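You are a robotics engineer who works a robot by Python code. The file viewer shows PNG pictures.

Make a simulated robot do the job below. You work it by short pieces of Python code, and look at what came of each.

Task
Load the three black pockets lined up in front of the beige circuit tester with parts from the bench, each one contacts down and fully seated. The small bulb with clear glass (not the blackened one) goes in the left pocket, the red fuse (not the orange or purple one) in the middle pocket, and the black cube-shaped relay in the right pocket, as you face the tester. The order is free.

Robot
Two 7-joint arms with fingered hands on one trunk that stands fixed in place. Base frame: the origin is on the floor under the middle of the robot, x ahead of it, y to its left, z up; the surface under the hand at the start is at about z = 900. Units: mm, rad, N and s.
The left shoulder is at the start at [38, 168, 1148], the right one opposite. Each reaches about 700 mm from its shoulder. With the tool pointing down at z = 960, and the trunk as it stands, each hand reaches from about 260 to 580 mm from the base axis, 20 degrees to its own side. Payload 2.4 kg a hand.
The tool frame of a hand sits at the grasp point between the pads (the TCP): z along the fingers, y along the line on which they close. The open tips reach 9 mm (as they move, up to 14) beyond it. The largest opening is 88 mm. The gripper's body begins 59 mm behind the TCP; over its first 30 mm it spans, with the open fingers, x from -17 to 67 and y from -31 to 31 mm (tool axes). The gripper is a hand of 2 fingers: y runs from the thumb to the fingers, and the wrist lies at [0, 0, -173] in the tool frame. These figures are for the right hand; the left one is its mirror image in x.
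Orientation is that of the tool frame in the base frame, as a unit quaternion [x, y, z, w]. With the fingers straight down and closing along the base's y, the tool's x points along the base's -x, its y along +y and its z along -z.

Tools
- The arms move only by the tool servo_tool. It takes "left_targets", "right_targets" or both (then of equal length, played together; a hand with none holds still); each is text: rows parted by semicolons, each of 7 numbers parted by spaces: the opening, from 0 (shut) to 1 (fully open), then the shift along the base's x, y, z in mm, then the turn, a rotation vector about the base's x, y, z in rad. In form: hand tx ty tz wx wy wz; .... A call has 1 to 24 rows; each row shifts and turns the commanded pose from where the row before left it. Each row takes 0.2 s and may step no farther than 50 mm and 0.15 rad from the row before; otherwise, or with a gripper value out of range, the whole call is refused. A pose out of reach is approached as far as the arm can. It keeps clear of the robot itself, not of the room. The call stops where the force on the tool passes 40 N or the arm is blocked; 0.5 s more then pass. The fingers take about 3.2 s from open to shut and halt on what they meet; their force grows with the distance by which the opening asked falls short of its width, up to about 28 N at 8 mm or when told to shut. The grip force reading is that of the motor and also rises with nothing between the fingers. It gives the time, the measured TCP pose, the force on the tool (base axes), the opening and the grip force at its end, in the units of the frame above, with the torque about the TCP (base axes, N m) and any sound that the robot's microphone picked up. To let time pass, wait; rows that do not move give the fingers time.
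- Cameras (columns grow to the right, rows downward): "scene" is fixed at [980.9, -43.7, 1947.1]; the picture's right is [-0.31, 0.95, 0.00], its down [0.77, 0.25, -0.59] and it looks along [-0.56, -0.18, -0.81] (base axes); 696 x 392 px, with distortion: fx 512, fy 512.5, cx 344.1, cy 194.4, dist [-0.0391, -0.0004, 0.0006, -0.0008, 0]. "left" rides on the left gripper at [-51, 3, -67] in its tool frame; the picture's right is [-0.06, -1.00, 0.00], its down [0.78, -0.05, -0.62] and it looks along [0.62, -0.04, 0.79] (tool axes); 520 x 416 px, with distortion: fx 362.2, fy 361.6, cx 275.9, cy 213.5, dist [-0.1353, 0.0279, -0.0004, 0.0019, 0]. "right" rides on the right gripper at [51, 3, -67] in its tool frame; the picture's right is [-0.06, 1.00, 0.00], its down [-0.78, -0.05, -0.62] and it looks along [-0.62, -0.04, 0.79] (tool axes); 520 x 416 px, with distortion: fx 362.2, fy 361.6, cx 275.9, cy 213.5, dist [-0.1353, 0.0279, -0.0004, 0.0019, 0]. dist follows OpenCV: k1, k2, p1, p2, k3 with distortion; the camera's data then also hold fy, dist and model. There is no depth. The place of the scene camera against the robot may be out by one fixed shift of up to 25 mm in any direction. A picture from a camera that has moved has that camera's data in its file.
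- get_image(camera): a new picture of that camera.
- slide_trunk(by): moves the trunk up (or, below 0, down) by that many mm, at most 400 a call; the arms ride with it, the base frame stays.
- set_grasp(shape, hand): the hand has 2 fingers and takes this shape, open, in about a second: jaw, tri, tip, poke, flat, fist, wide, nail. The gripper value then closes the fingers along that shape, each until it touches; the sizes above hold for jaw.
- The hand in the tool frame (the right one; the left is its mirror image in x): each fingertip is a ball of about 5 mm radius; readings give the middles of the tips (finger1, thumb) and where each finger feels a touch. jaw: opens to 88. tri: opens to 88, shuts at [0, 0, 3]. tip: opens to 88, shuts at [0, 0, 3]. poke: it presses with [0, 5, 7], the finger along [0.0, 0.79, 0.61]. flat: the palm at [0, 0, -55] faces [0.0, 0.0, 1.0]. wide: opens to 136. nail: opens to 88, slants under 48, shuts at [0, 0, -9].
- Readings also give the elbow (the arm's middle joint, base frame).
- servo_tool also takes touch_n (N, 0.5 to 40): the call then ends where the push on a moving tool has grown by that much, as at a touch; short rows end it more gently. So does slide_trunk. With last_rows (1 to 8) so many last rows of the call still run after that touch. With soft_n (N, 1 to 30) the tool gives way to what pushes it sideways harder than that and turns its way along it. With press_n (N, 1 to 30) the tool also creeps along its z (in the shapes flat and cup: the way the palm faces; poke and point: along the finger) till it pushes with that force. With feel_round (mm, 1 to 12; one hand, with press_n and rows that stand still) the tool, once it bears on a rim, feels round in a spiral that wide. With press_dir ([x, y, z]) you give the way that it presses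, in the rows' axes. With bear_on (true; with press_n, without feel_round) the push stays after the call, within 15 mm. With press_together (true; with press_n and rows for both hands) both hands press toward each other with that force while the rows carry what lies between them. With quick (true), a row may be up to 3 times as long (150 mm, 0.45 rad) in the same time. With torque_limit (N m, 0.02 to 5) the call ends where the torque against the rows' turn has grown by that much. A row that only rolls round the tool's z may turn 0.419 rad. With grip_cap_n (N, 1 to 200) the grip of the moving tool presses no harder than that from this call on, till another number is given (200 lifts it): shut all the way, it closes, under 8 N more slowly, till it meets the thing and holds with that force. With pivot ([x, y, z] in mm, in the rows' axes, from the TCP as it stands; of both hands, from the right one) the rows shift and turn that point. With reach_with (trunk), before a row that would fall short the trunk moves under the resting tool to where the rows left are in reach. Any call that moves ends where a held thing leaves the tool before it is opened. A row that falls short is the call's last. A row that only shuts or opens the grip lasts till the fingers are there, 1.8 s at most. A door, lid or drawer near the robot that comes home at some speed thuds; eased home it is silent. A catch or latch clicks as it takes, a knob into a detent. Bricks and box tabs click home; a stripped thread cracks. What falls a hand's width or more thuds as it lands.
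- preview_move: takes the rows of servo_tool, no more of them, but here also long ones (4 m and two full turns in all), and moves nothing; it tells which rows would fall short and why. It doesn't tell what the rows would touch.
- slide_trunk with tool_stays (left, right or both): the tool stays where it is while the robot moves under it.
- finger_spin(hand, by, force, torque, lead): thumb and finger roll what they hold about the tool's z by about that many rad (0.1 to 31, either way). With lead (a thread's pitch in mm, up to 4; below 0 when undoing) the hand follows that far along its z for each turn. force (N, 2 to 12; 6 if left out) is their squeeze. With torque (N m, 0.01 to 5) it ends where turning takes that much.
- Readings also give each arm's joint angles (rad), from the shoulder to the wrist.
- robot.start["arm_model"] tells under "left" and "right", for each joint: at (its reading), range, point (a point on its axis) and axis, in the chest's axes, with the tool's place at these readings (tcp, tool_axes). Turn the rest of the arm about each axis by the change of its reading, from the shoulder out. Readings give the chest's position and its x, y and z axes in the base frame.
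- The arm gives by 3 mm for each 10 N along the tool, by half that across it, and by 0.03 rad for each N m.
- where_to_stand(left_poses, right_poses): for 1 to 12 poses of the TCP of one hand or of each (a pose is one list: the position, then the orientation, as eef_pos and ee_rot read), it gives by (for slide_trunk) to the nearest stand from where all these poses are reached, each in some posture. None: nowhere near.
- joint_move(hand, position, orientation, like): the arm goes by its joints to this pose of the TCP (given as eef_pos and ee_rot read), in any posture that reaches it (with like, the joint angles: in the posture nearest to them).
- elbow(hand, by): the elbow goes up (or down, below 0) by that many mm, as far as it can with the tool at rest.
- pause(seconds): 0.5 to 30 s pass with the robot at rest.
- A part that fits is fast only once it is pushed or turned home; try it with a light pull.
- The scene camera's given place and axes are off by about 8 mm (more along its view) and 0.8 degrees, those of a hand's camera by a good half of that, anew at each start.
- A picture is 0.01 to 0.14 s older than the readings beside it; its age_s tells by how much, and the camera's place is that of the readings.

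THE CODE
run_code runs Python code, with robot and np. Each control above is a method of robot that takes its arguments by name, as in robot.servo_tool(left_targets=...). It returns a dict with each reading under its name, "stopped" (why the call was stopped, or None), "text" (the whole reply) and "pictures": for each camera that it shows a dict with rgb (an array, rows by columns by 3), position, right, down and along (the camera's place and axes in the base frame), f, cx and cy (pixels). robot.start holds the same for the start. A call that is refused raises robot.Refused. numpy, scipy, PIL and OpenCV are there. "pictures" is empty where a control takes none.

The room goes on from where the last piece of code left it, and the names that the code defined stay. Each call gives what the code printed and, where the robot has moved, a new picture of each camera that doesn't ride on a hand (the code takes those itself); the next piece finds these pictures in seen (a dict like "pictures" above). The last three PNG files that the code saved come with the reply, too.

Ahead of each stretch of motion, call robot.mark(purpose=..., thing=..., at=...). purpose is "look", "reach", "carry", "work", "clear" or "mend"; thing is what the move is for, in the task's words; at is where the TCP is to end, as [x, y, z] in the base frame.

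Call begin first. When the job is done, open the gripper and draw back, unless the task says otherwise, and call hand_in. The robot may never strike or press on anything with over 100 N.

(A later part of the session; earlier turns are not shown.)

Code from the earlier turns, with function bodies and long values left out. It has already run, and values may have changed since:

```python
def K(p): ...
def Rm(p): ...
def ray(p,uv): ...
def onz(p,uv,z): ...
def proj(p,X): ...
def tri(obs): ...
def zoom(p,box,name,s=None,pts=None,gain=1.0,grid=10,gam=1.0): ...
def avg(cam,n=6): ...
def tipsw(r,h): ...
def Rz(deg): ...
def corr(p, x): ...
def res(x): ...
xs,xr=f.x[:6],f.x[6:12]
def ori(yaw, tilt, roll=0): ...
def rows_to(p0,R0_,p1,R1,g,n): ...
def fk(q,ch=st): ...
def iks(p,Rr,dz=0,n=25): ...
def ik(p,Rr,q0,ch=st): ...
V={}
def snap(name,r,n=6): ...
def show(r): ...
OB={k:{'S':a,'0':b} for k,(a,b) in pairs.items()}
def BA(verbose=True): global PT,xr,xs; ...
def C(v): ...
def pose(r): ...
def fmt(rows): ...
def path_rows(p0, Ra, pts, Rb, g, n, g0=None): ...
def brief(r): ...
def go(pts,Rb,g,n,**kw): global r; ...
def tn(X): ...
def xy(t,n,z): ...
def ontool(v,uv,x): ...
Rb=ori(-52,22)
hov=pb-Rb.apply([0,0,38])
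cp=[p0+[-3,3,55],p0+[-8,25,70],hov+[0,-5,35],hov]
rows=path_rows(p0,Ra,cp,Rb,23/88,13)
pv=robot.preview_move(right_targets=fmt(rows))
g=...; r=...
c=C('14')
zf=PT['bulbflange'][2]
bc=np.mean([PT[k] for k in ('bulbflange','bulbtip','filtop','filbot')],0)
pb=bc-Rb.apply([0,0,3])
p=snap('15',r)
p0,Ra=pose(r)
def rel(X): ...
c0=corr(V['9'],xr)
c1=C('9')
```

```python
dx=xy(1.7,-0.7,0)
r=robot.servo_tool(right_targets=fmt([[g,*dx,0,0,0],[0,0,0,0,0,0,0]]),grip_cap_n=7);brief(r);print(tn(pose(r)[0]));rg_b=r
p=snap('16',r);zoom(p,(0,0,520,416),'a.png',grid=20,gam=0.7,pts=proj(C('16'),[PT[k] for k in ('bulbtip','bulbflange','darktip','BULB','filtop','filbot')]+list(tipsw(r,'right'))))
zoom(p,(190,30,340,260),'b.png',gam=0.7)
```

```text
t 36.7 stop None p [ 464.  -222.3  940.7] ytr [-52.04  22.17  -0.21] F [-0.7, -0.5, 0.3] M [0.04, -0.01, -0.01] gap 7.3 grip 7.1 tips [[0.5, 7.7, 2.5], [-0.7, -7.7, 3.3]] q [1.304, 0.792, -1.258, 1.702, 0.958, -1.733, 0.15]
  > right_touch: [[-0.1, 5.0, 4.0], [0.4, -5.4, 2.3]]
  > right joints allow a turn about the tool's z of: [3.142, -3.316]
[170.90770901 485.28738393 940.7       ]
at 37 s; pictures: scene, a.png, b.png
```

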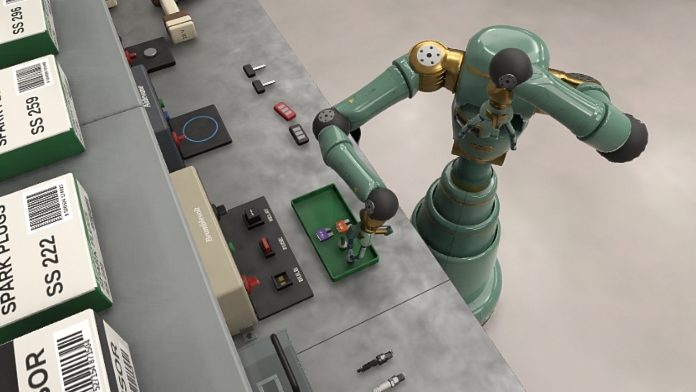

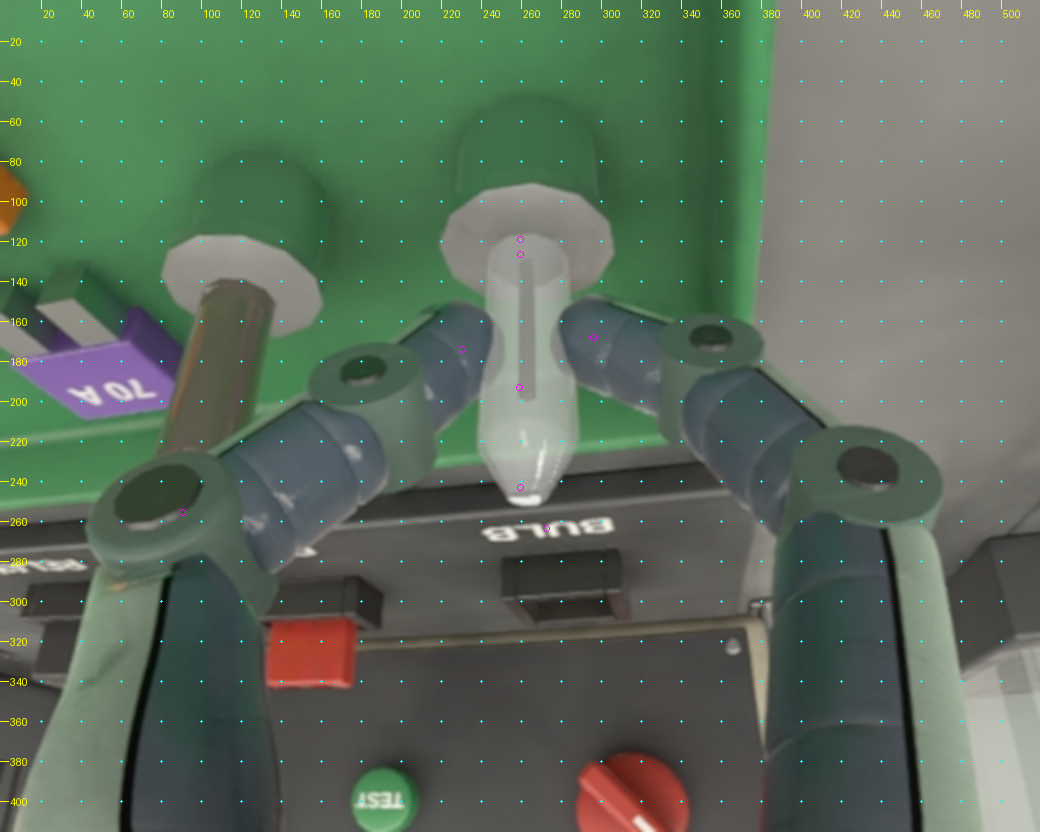

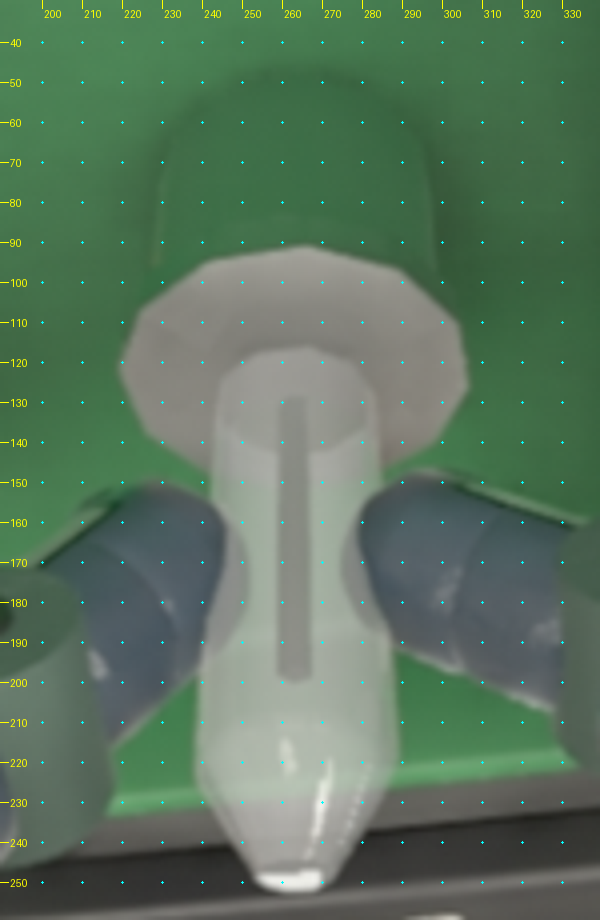

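```python
p0,Ra=pose(r);Rb2=ori(-40,22.15);tgt=xy(150.3,644.6,970.5)
cp=[p0+[0,0,50],p0+[8,-8,58],tgt+[0,0,24],tgt]
rows=path_rows(p0,Ra,cp,Rb2,0,13)
print(np.round([tn(x) for x in np.cumsum(np.array(rows)[:,1:4],0)+p0]))
pv=robot.preview_move(right_targets=fmt(rows+[[0,0,0,-26,0,0,0]]));print(pv['text'])
if 'every row is in reach' in pv['text']:
    robot.mark(purpose='carry',thing='small bulb with clear glass',at=list(xy(150.3,644.6,947.5)))
    go(cp,Rb2,0,13);print(tn(pose(r)[0]))
    p=snap('17',r);zoom(p,(0,0,520,416),'a.png',grid=20,gam=0.6,pts=proj(C('17'),[PT[k] for k in ('bpA','bpB','screw2')]))
    zoom(p,(170,0,350,260),'b.png',gam=0.6)
```

```text
[[171. 485. 948.]
 [171. 486. 958.]
 [171. 490. 968.]
 [170. 497. 977.]
 [168. 509. 984.]
 [166. 528. 989.]
 [163. 552. 991.]
 [159. 578. 990.]
 [156. 603. 988.]
 [153. 623. 984.]
 [151. 637. 979.]
 [150. 643. 974.]
 [150. 645. 970.]]
every row is in reach
right fingertips at the last pose, as now bent (base frame): [[568.0, -344.0, 942.0], [558.0, -357.0, 942.0]]
t 39.7 stop None p [ 562.7 -350.4  969.5] ytr [-40.16  22.02   0.57] F [0.8, -0.3, 0.2] M [0.02, -0.02, 0.0] gap 7.3 grip 7.1 tips [[0.5, 7.7, 2.5], [-0.7, -7.7, 3.3]] q [1.445, 0.709, -1.189, 0.92, 1.007, -1.417, -0.696]
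  > right_touch: [[0.7, 4.8, 3.5], [-0.4, -5.1, 3.5]]
  > right joints allow a turn about the tool's z of: [3.84, -2.269]
[150.11876965 645.6592019  969.5       ]
at 40 s; pictures: scene, a.png, b.png
```

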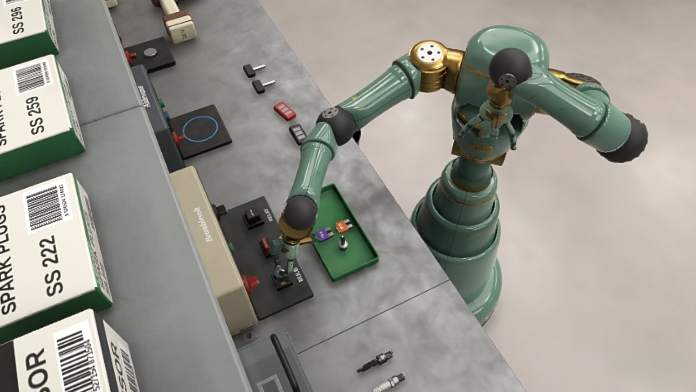

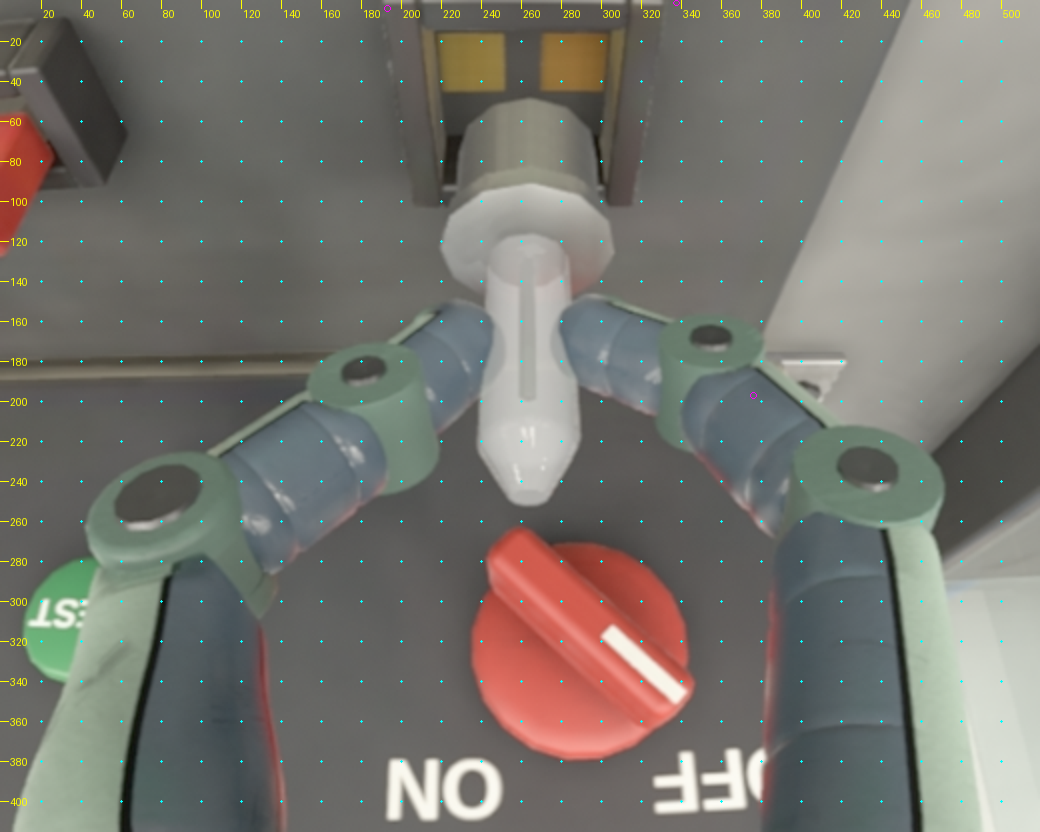

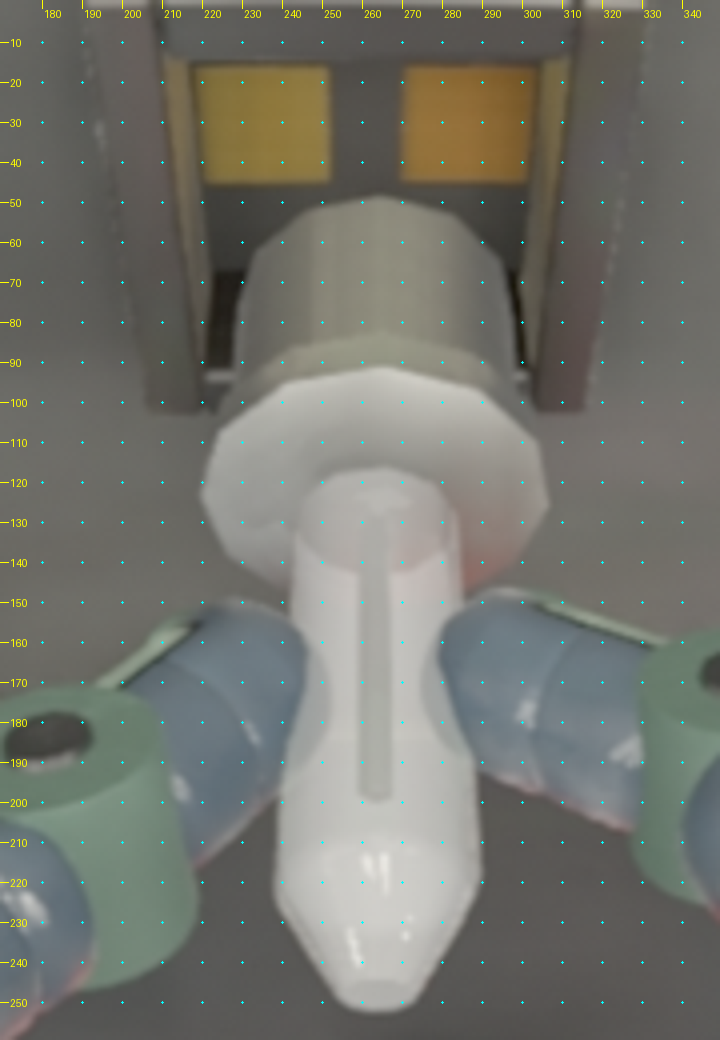

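```python
c=C('17');zr=926.1
pin=np.array([tn(onz(c,uv,zr)) for uv in [(209.5,13.8),(313,13.8),(302.5,93),(219.7,93.5)]]);print(pin.round(1),pin.mean(0))
print('check fpB',proj(c,PT['fpB']))
dz=pose(r)[0][2]-940.7
fl=tn(onz(c,(263.2,123.5),922.6+dz));bn=tn(onz(c,(264.5,48.7),904.8+dz));print(fl,bn,np.linalg.norm(onz(c,(230,72),904.8+dz)-onz(c,(297,73),904.8+dz)))
d=pin.mean(0)-(fl+bn+[0.85,9.8,0])/2;print(d)
assert np.abs(d[:2]).max()<3
dx=xy(d[0],d[1],0)*0.8
rows=[[0,*(dx*0.6+[0,0,-2]),0,0,0],[0,*(dx*0.4+[0,0,-3]),0,0,0]]+[[0,0,0,-3,0,0,0]]*4+[[0,0,0,-1,0,0,0]]*10
r=robot.servo_tool(right_targets=fmt(rows),touch_n=3);brief(r);print(tn(pose(r)[0]))
p=snap('18',r);zoom(p,(0,0,520,416),'a.png',grid=20,gam=0.6)
```

```text
[[135.7 631.3 926.1]
 [163.1 631.1 926.1]
 [163.  659.1 926.1]
 [135.9 659.3 926.1]] [149.41647701 645.21843999 926.1       ]
check fpB [[21.39906112 36.53287559]]
[149.74385691 646.86680446 951.4       ] [150.20447225 636.98911977 933.6       ] 18.92693012824445
[ -0.98268757  -1.60952213 -16.4       ]
t 43.3 stop stopped in row 16 (right hand): the force on the tool changed by as much as was asked; the commanded pose now lies on the row's line, as far along as the tool got p [ 561.4 -349.3  947.3] ytr [-40.26  22.16   0.52] F [0.1, 0.4, 1.2] M [-0.02, 0.0, 0.03] gap 7.5 grip 7.2 tips [[0.5, 7.7, 2.5], [-0.7, -7.7, 3.3]] q [1.396, 0.707, -1.189, 0.923, 0.995, -1.374, -0.679]
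  > right_touch: [[-0.2, 4.4, 2.9], [0.4, -5.3, 2.9]]
  > right joints allow a turn about the tool's z of: [3.84, -2.269]
  > stopped in row 16 (right hand): the force on the tool changed by as much as was asked; the commanded pose now lies on the row's line, as far along as the tool got
[149.97734829 643.96214563 947.3       ]
at 43 s; pictures: scene, a.png
```

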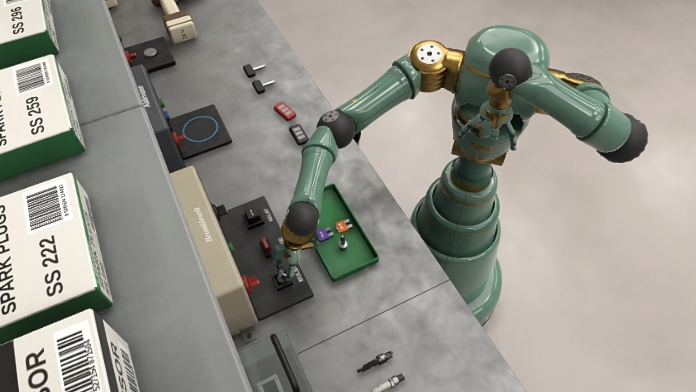

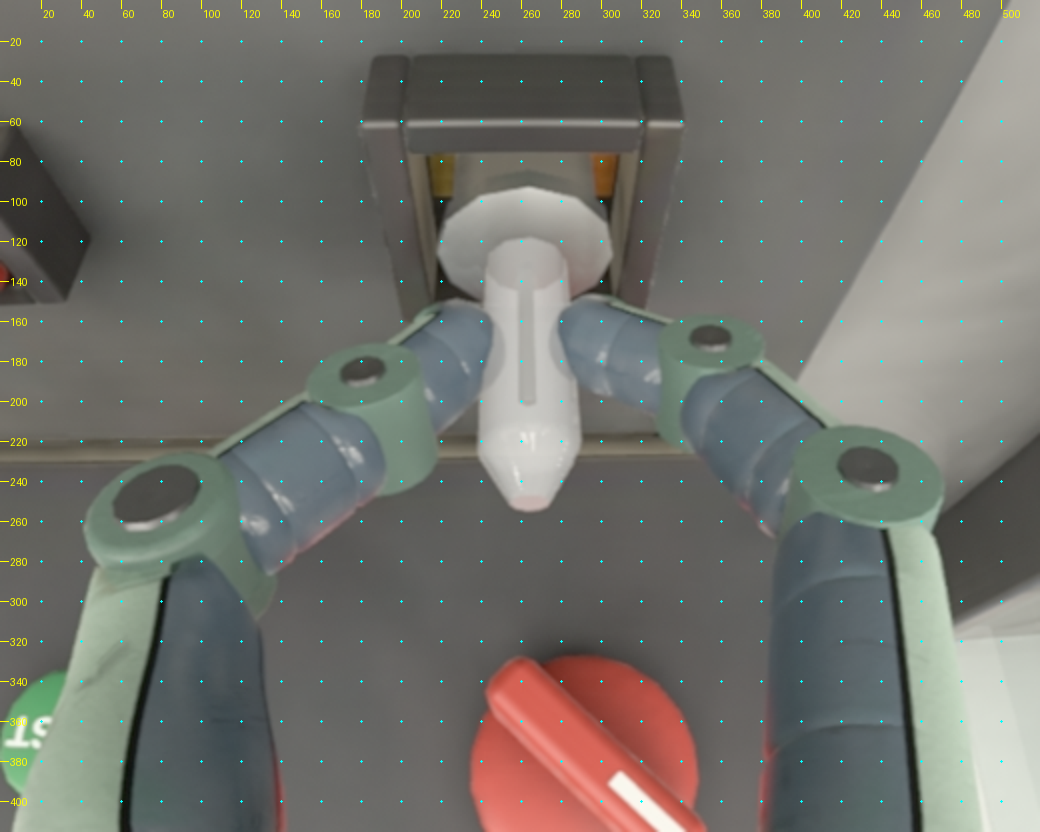

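```python
g=30/88;end=xy(75,520,1040)
robot.mark(purpose='clear',thing='small bulb with clear glass',at=list(end))
r=robot.servo_tool(right_targets=fmt([[g,0,0,0,0,0,0]]));brief(r)
assert r['right_finger_gap']>24
p=snap('19',r);zoom(p,(0,0,520,416),'c.png',grid=20,gam=0.6)
p0,Ra=pose(r);rows=path_rows(p0,Ra,[p0-Ra.apply([0,0,50]),p0-Ra.apply([0,0,80])+xy(0,-30,0),end],ori(-45,18),1,11)
rows[0][0]=g;rows[1][0]=0.5
r=robot.servo_tool(right_targets=fmt(rows));brief(r)
p=snap('20',r);zoom(p,(0,0,520,416),'a.png',grid=0,gam=0.6)
S5=avg('scene');zoom(S5,(200,175,400,325),'b.png',gam=0.8,grid=0)
```

```text
t 44.5 stop None p [ 561.4 -349.4  946.8] ytr [-40.27  22.01   0.59] F [-0.2, 0.1, -0.4] M [0.0, -0.01, -0.01] gap 30.6 grip 0.1 tips [[0.1, 19.9, 2.7], [-0.2, -20.0, 3.3]] q [1.395, 0.707, -1.189, 0.925, 0.995, -1.374, -0.677]
  > left_mean force: [0.17, 0.02, 0.17]
  > right_mean force: [-0.05, -0.01, 0.79]
  > right joints allow a turn about the tool's z of: [3.84, -2.269]
t 47.2 stop None p [ 420.3 -313.9 1040.7] ytr [-44.88  18.05  -0.64] F [-0.1, -0.5, 0.1] M [-0.02, 0.01, 0.0] gap 87.8 grip 0.0 tips [[0.8, 48.7, 2.5], [0.1, -50.0, 2.6]] q [1.398, 1.114, -1.037, 1.826, 1.211, -1.857, -0.209]
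  > right joints allow a turn about the tool's z of: [3.316, -2.793]
at 47 s; pictures: scene, c.png, a.png, b.png
```

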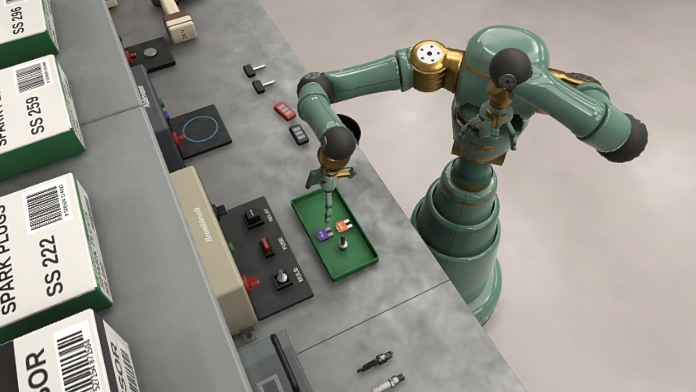

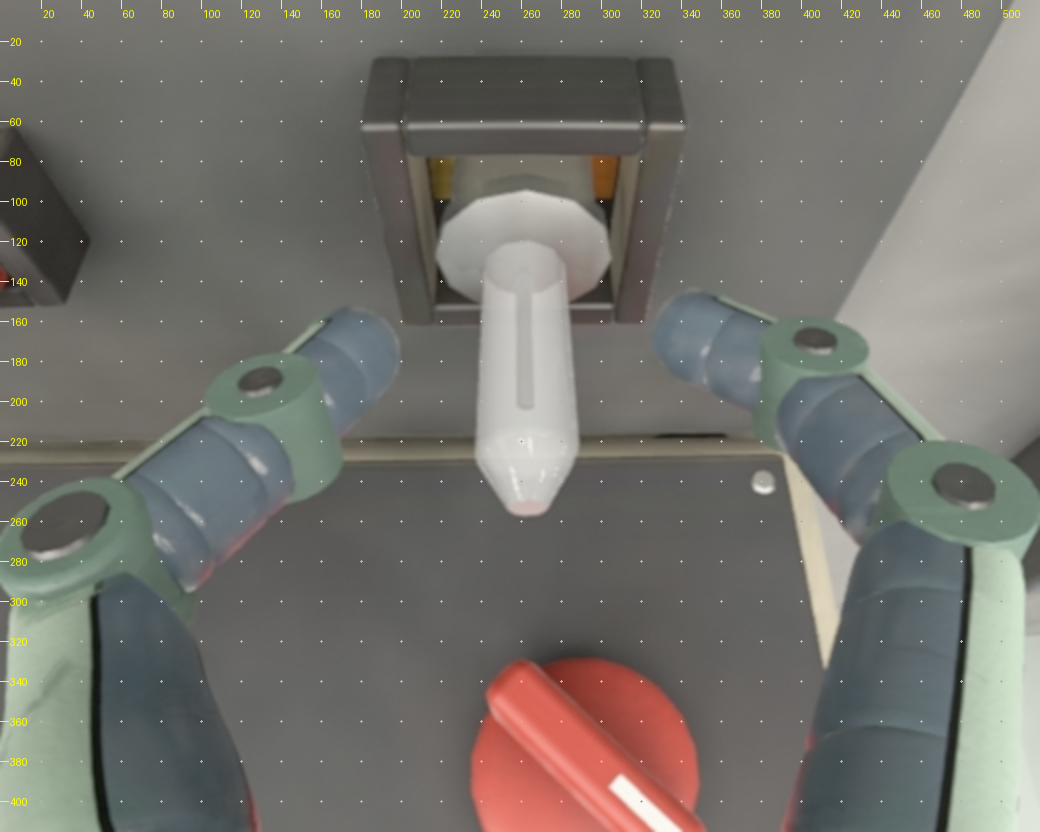

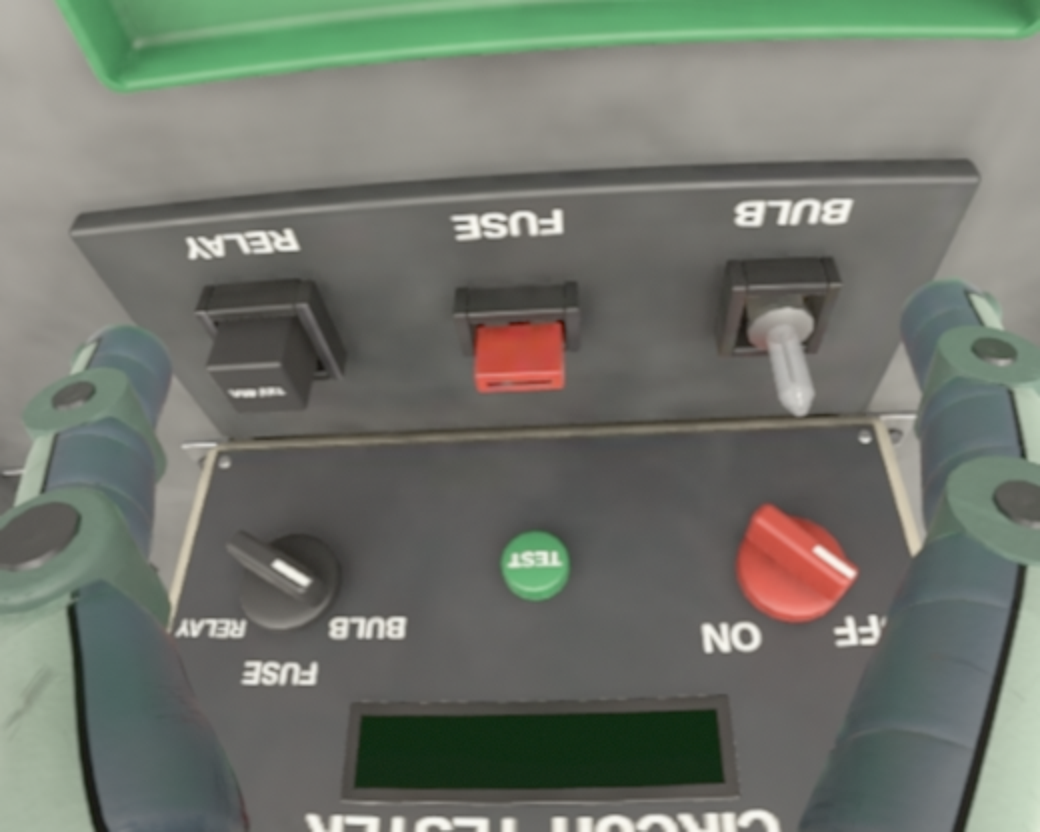

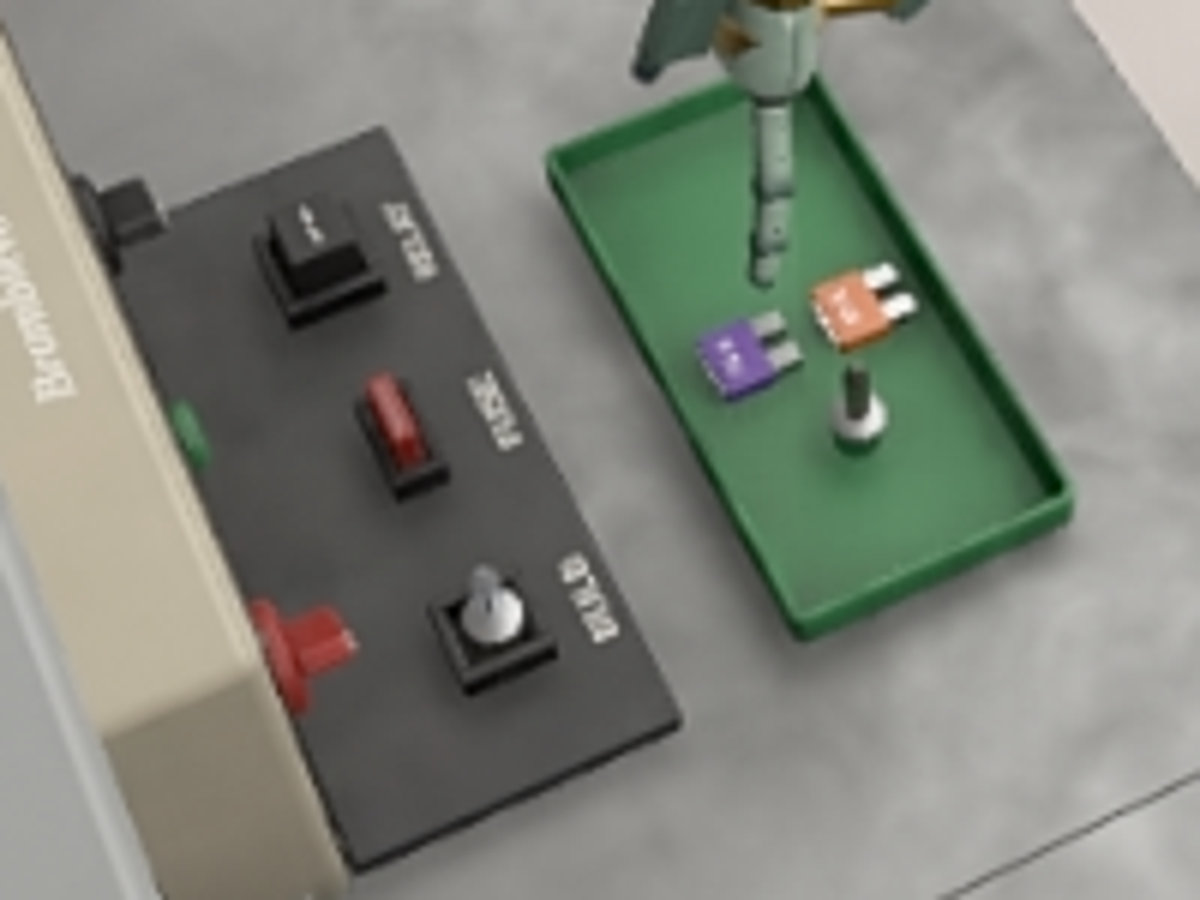

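Request:
hand_in()

```text
Handed in.
```

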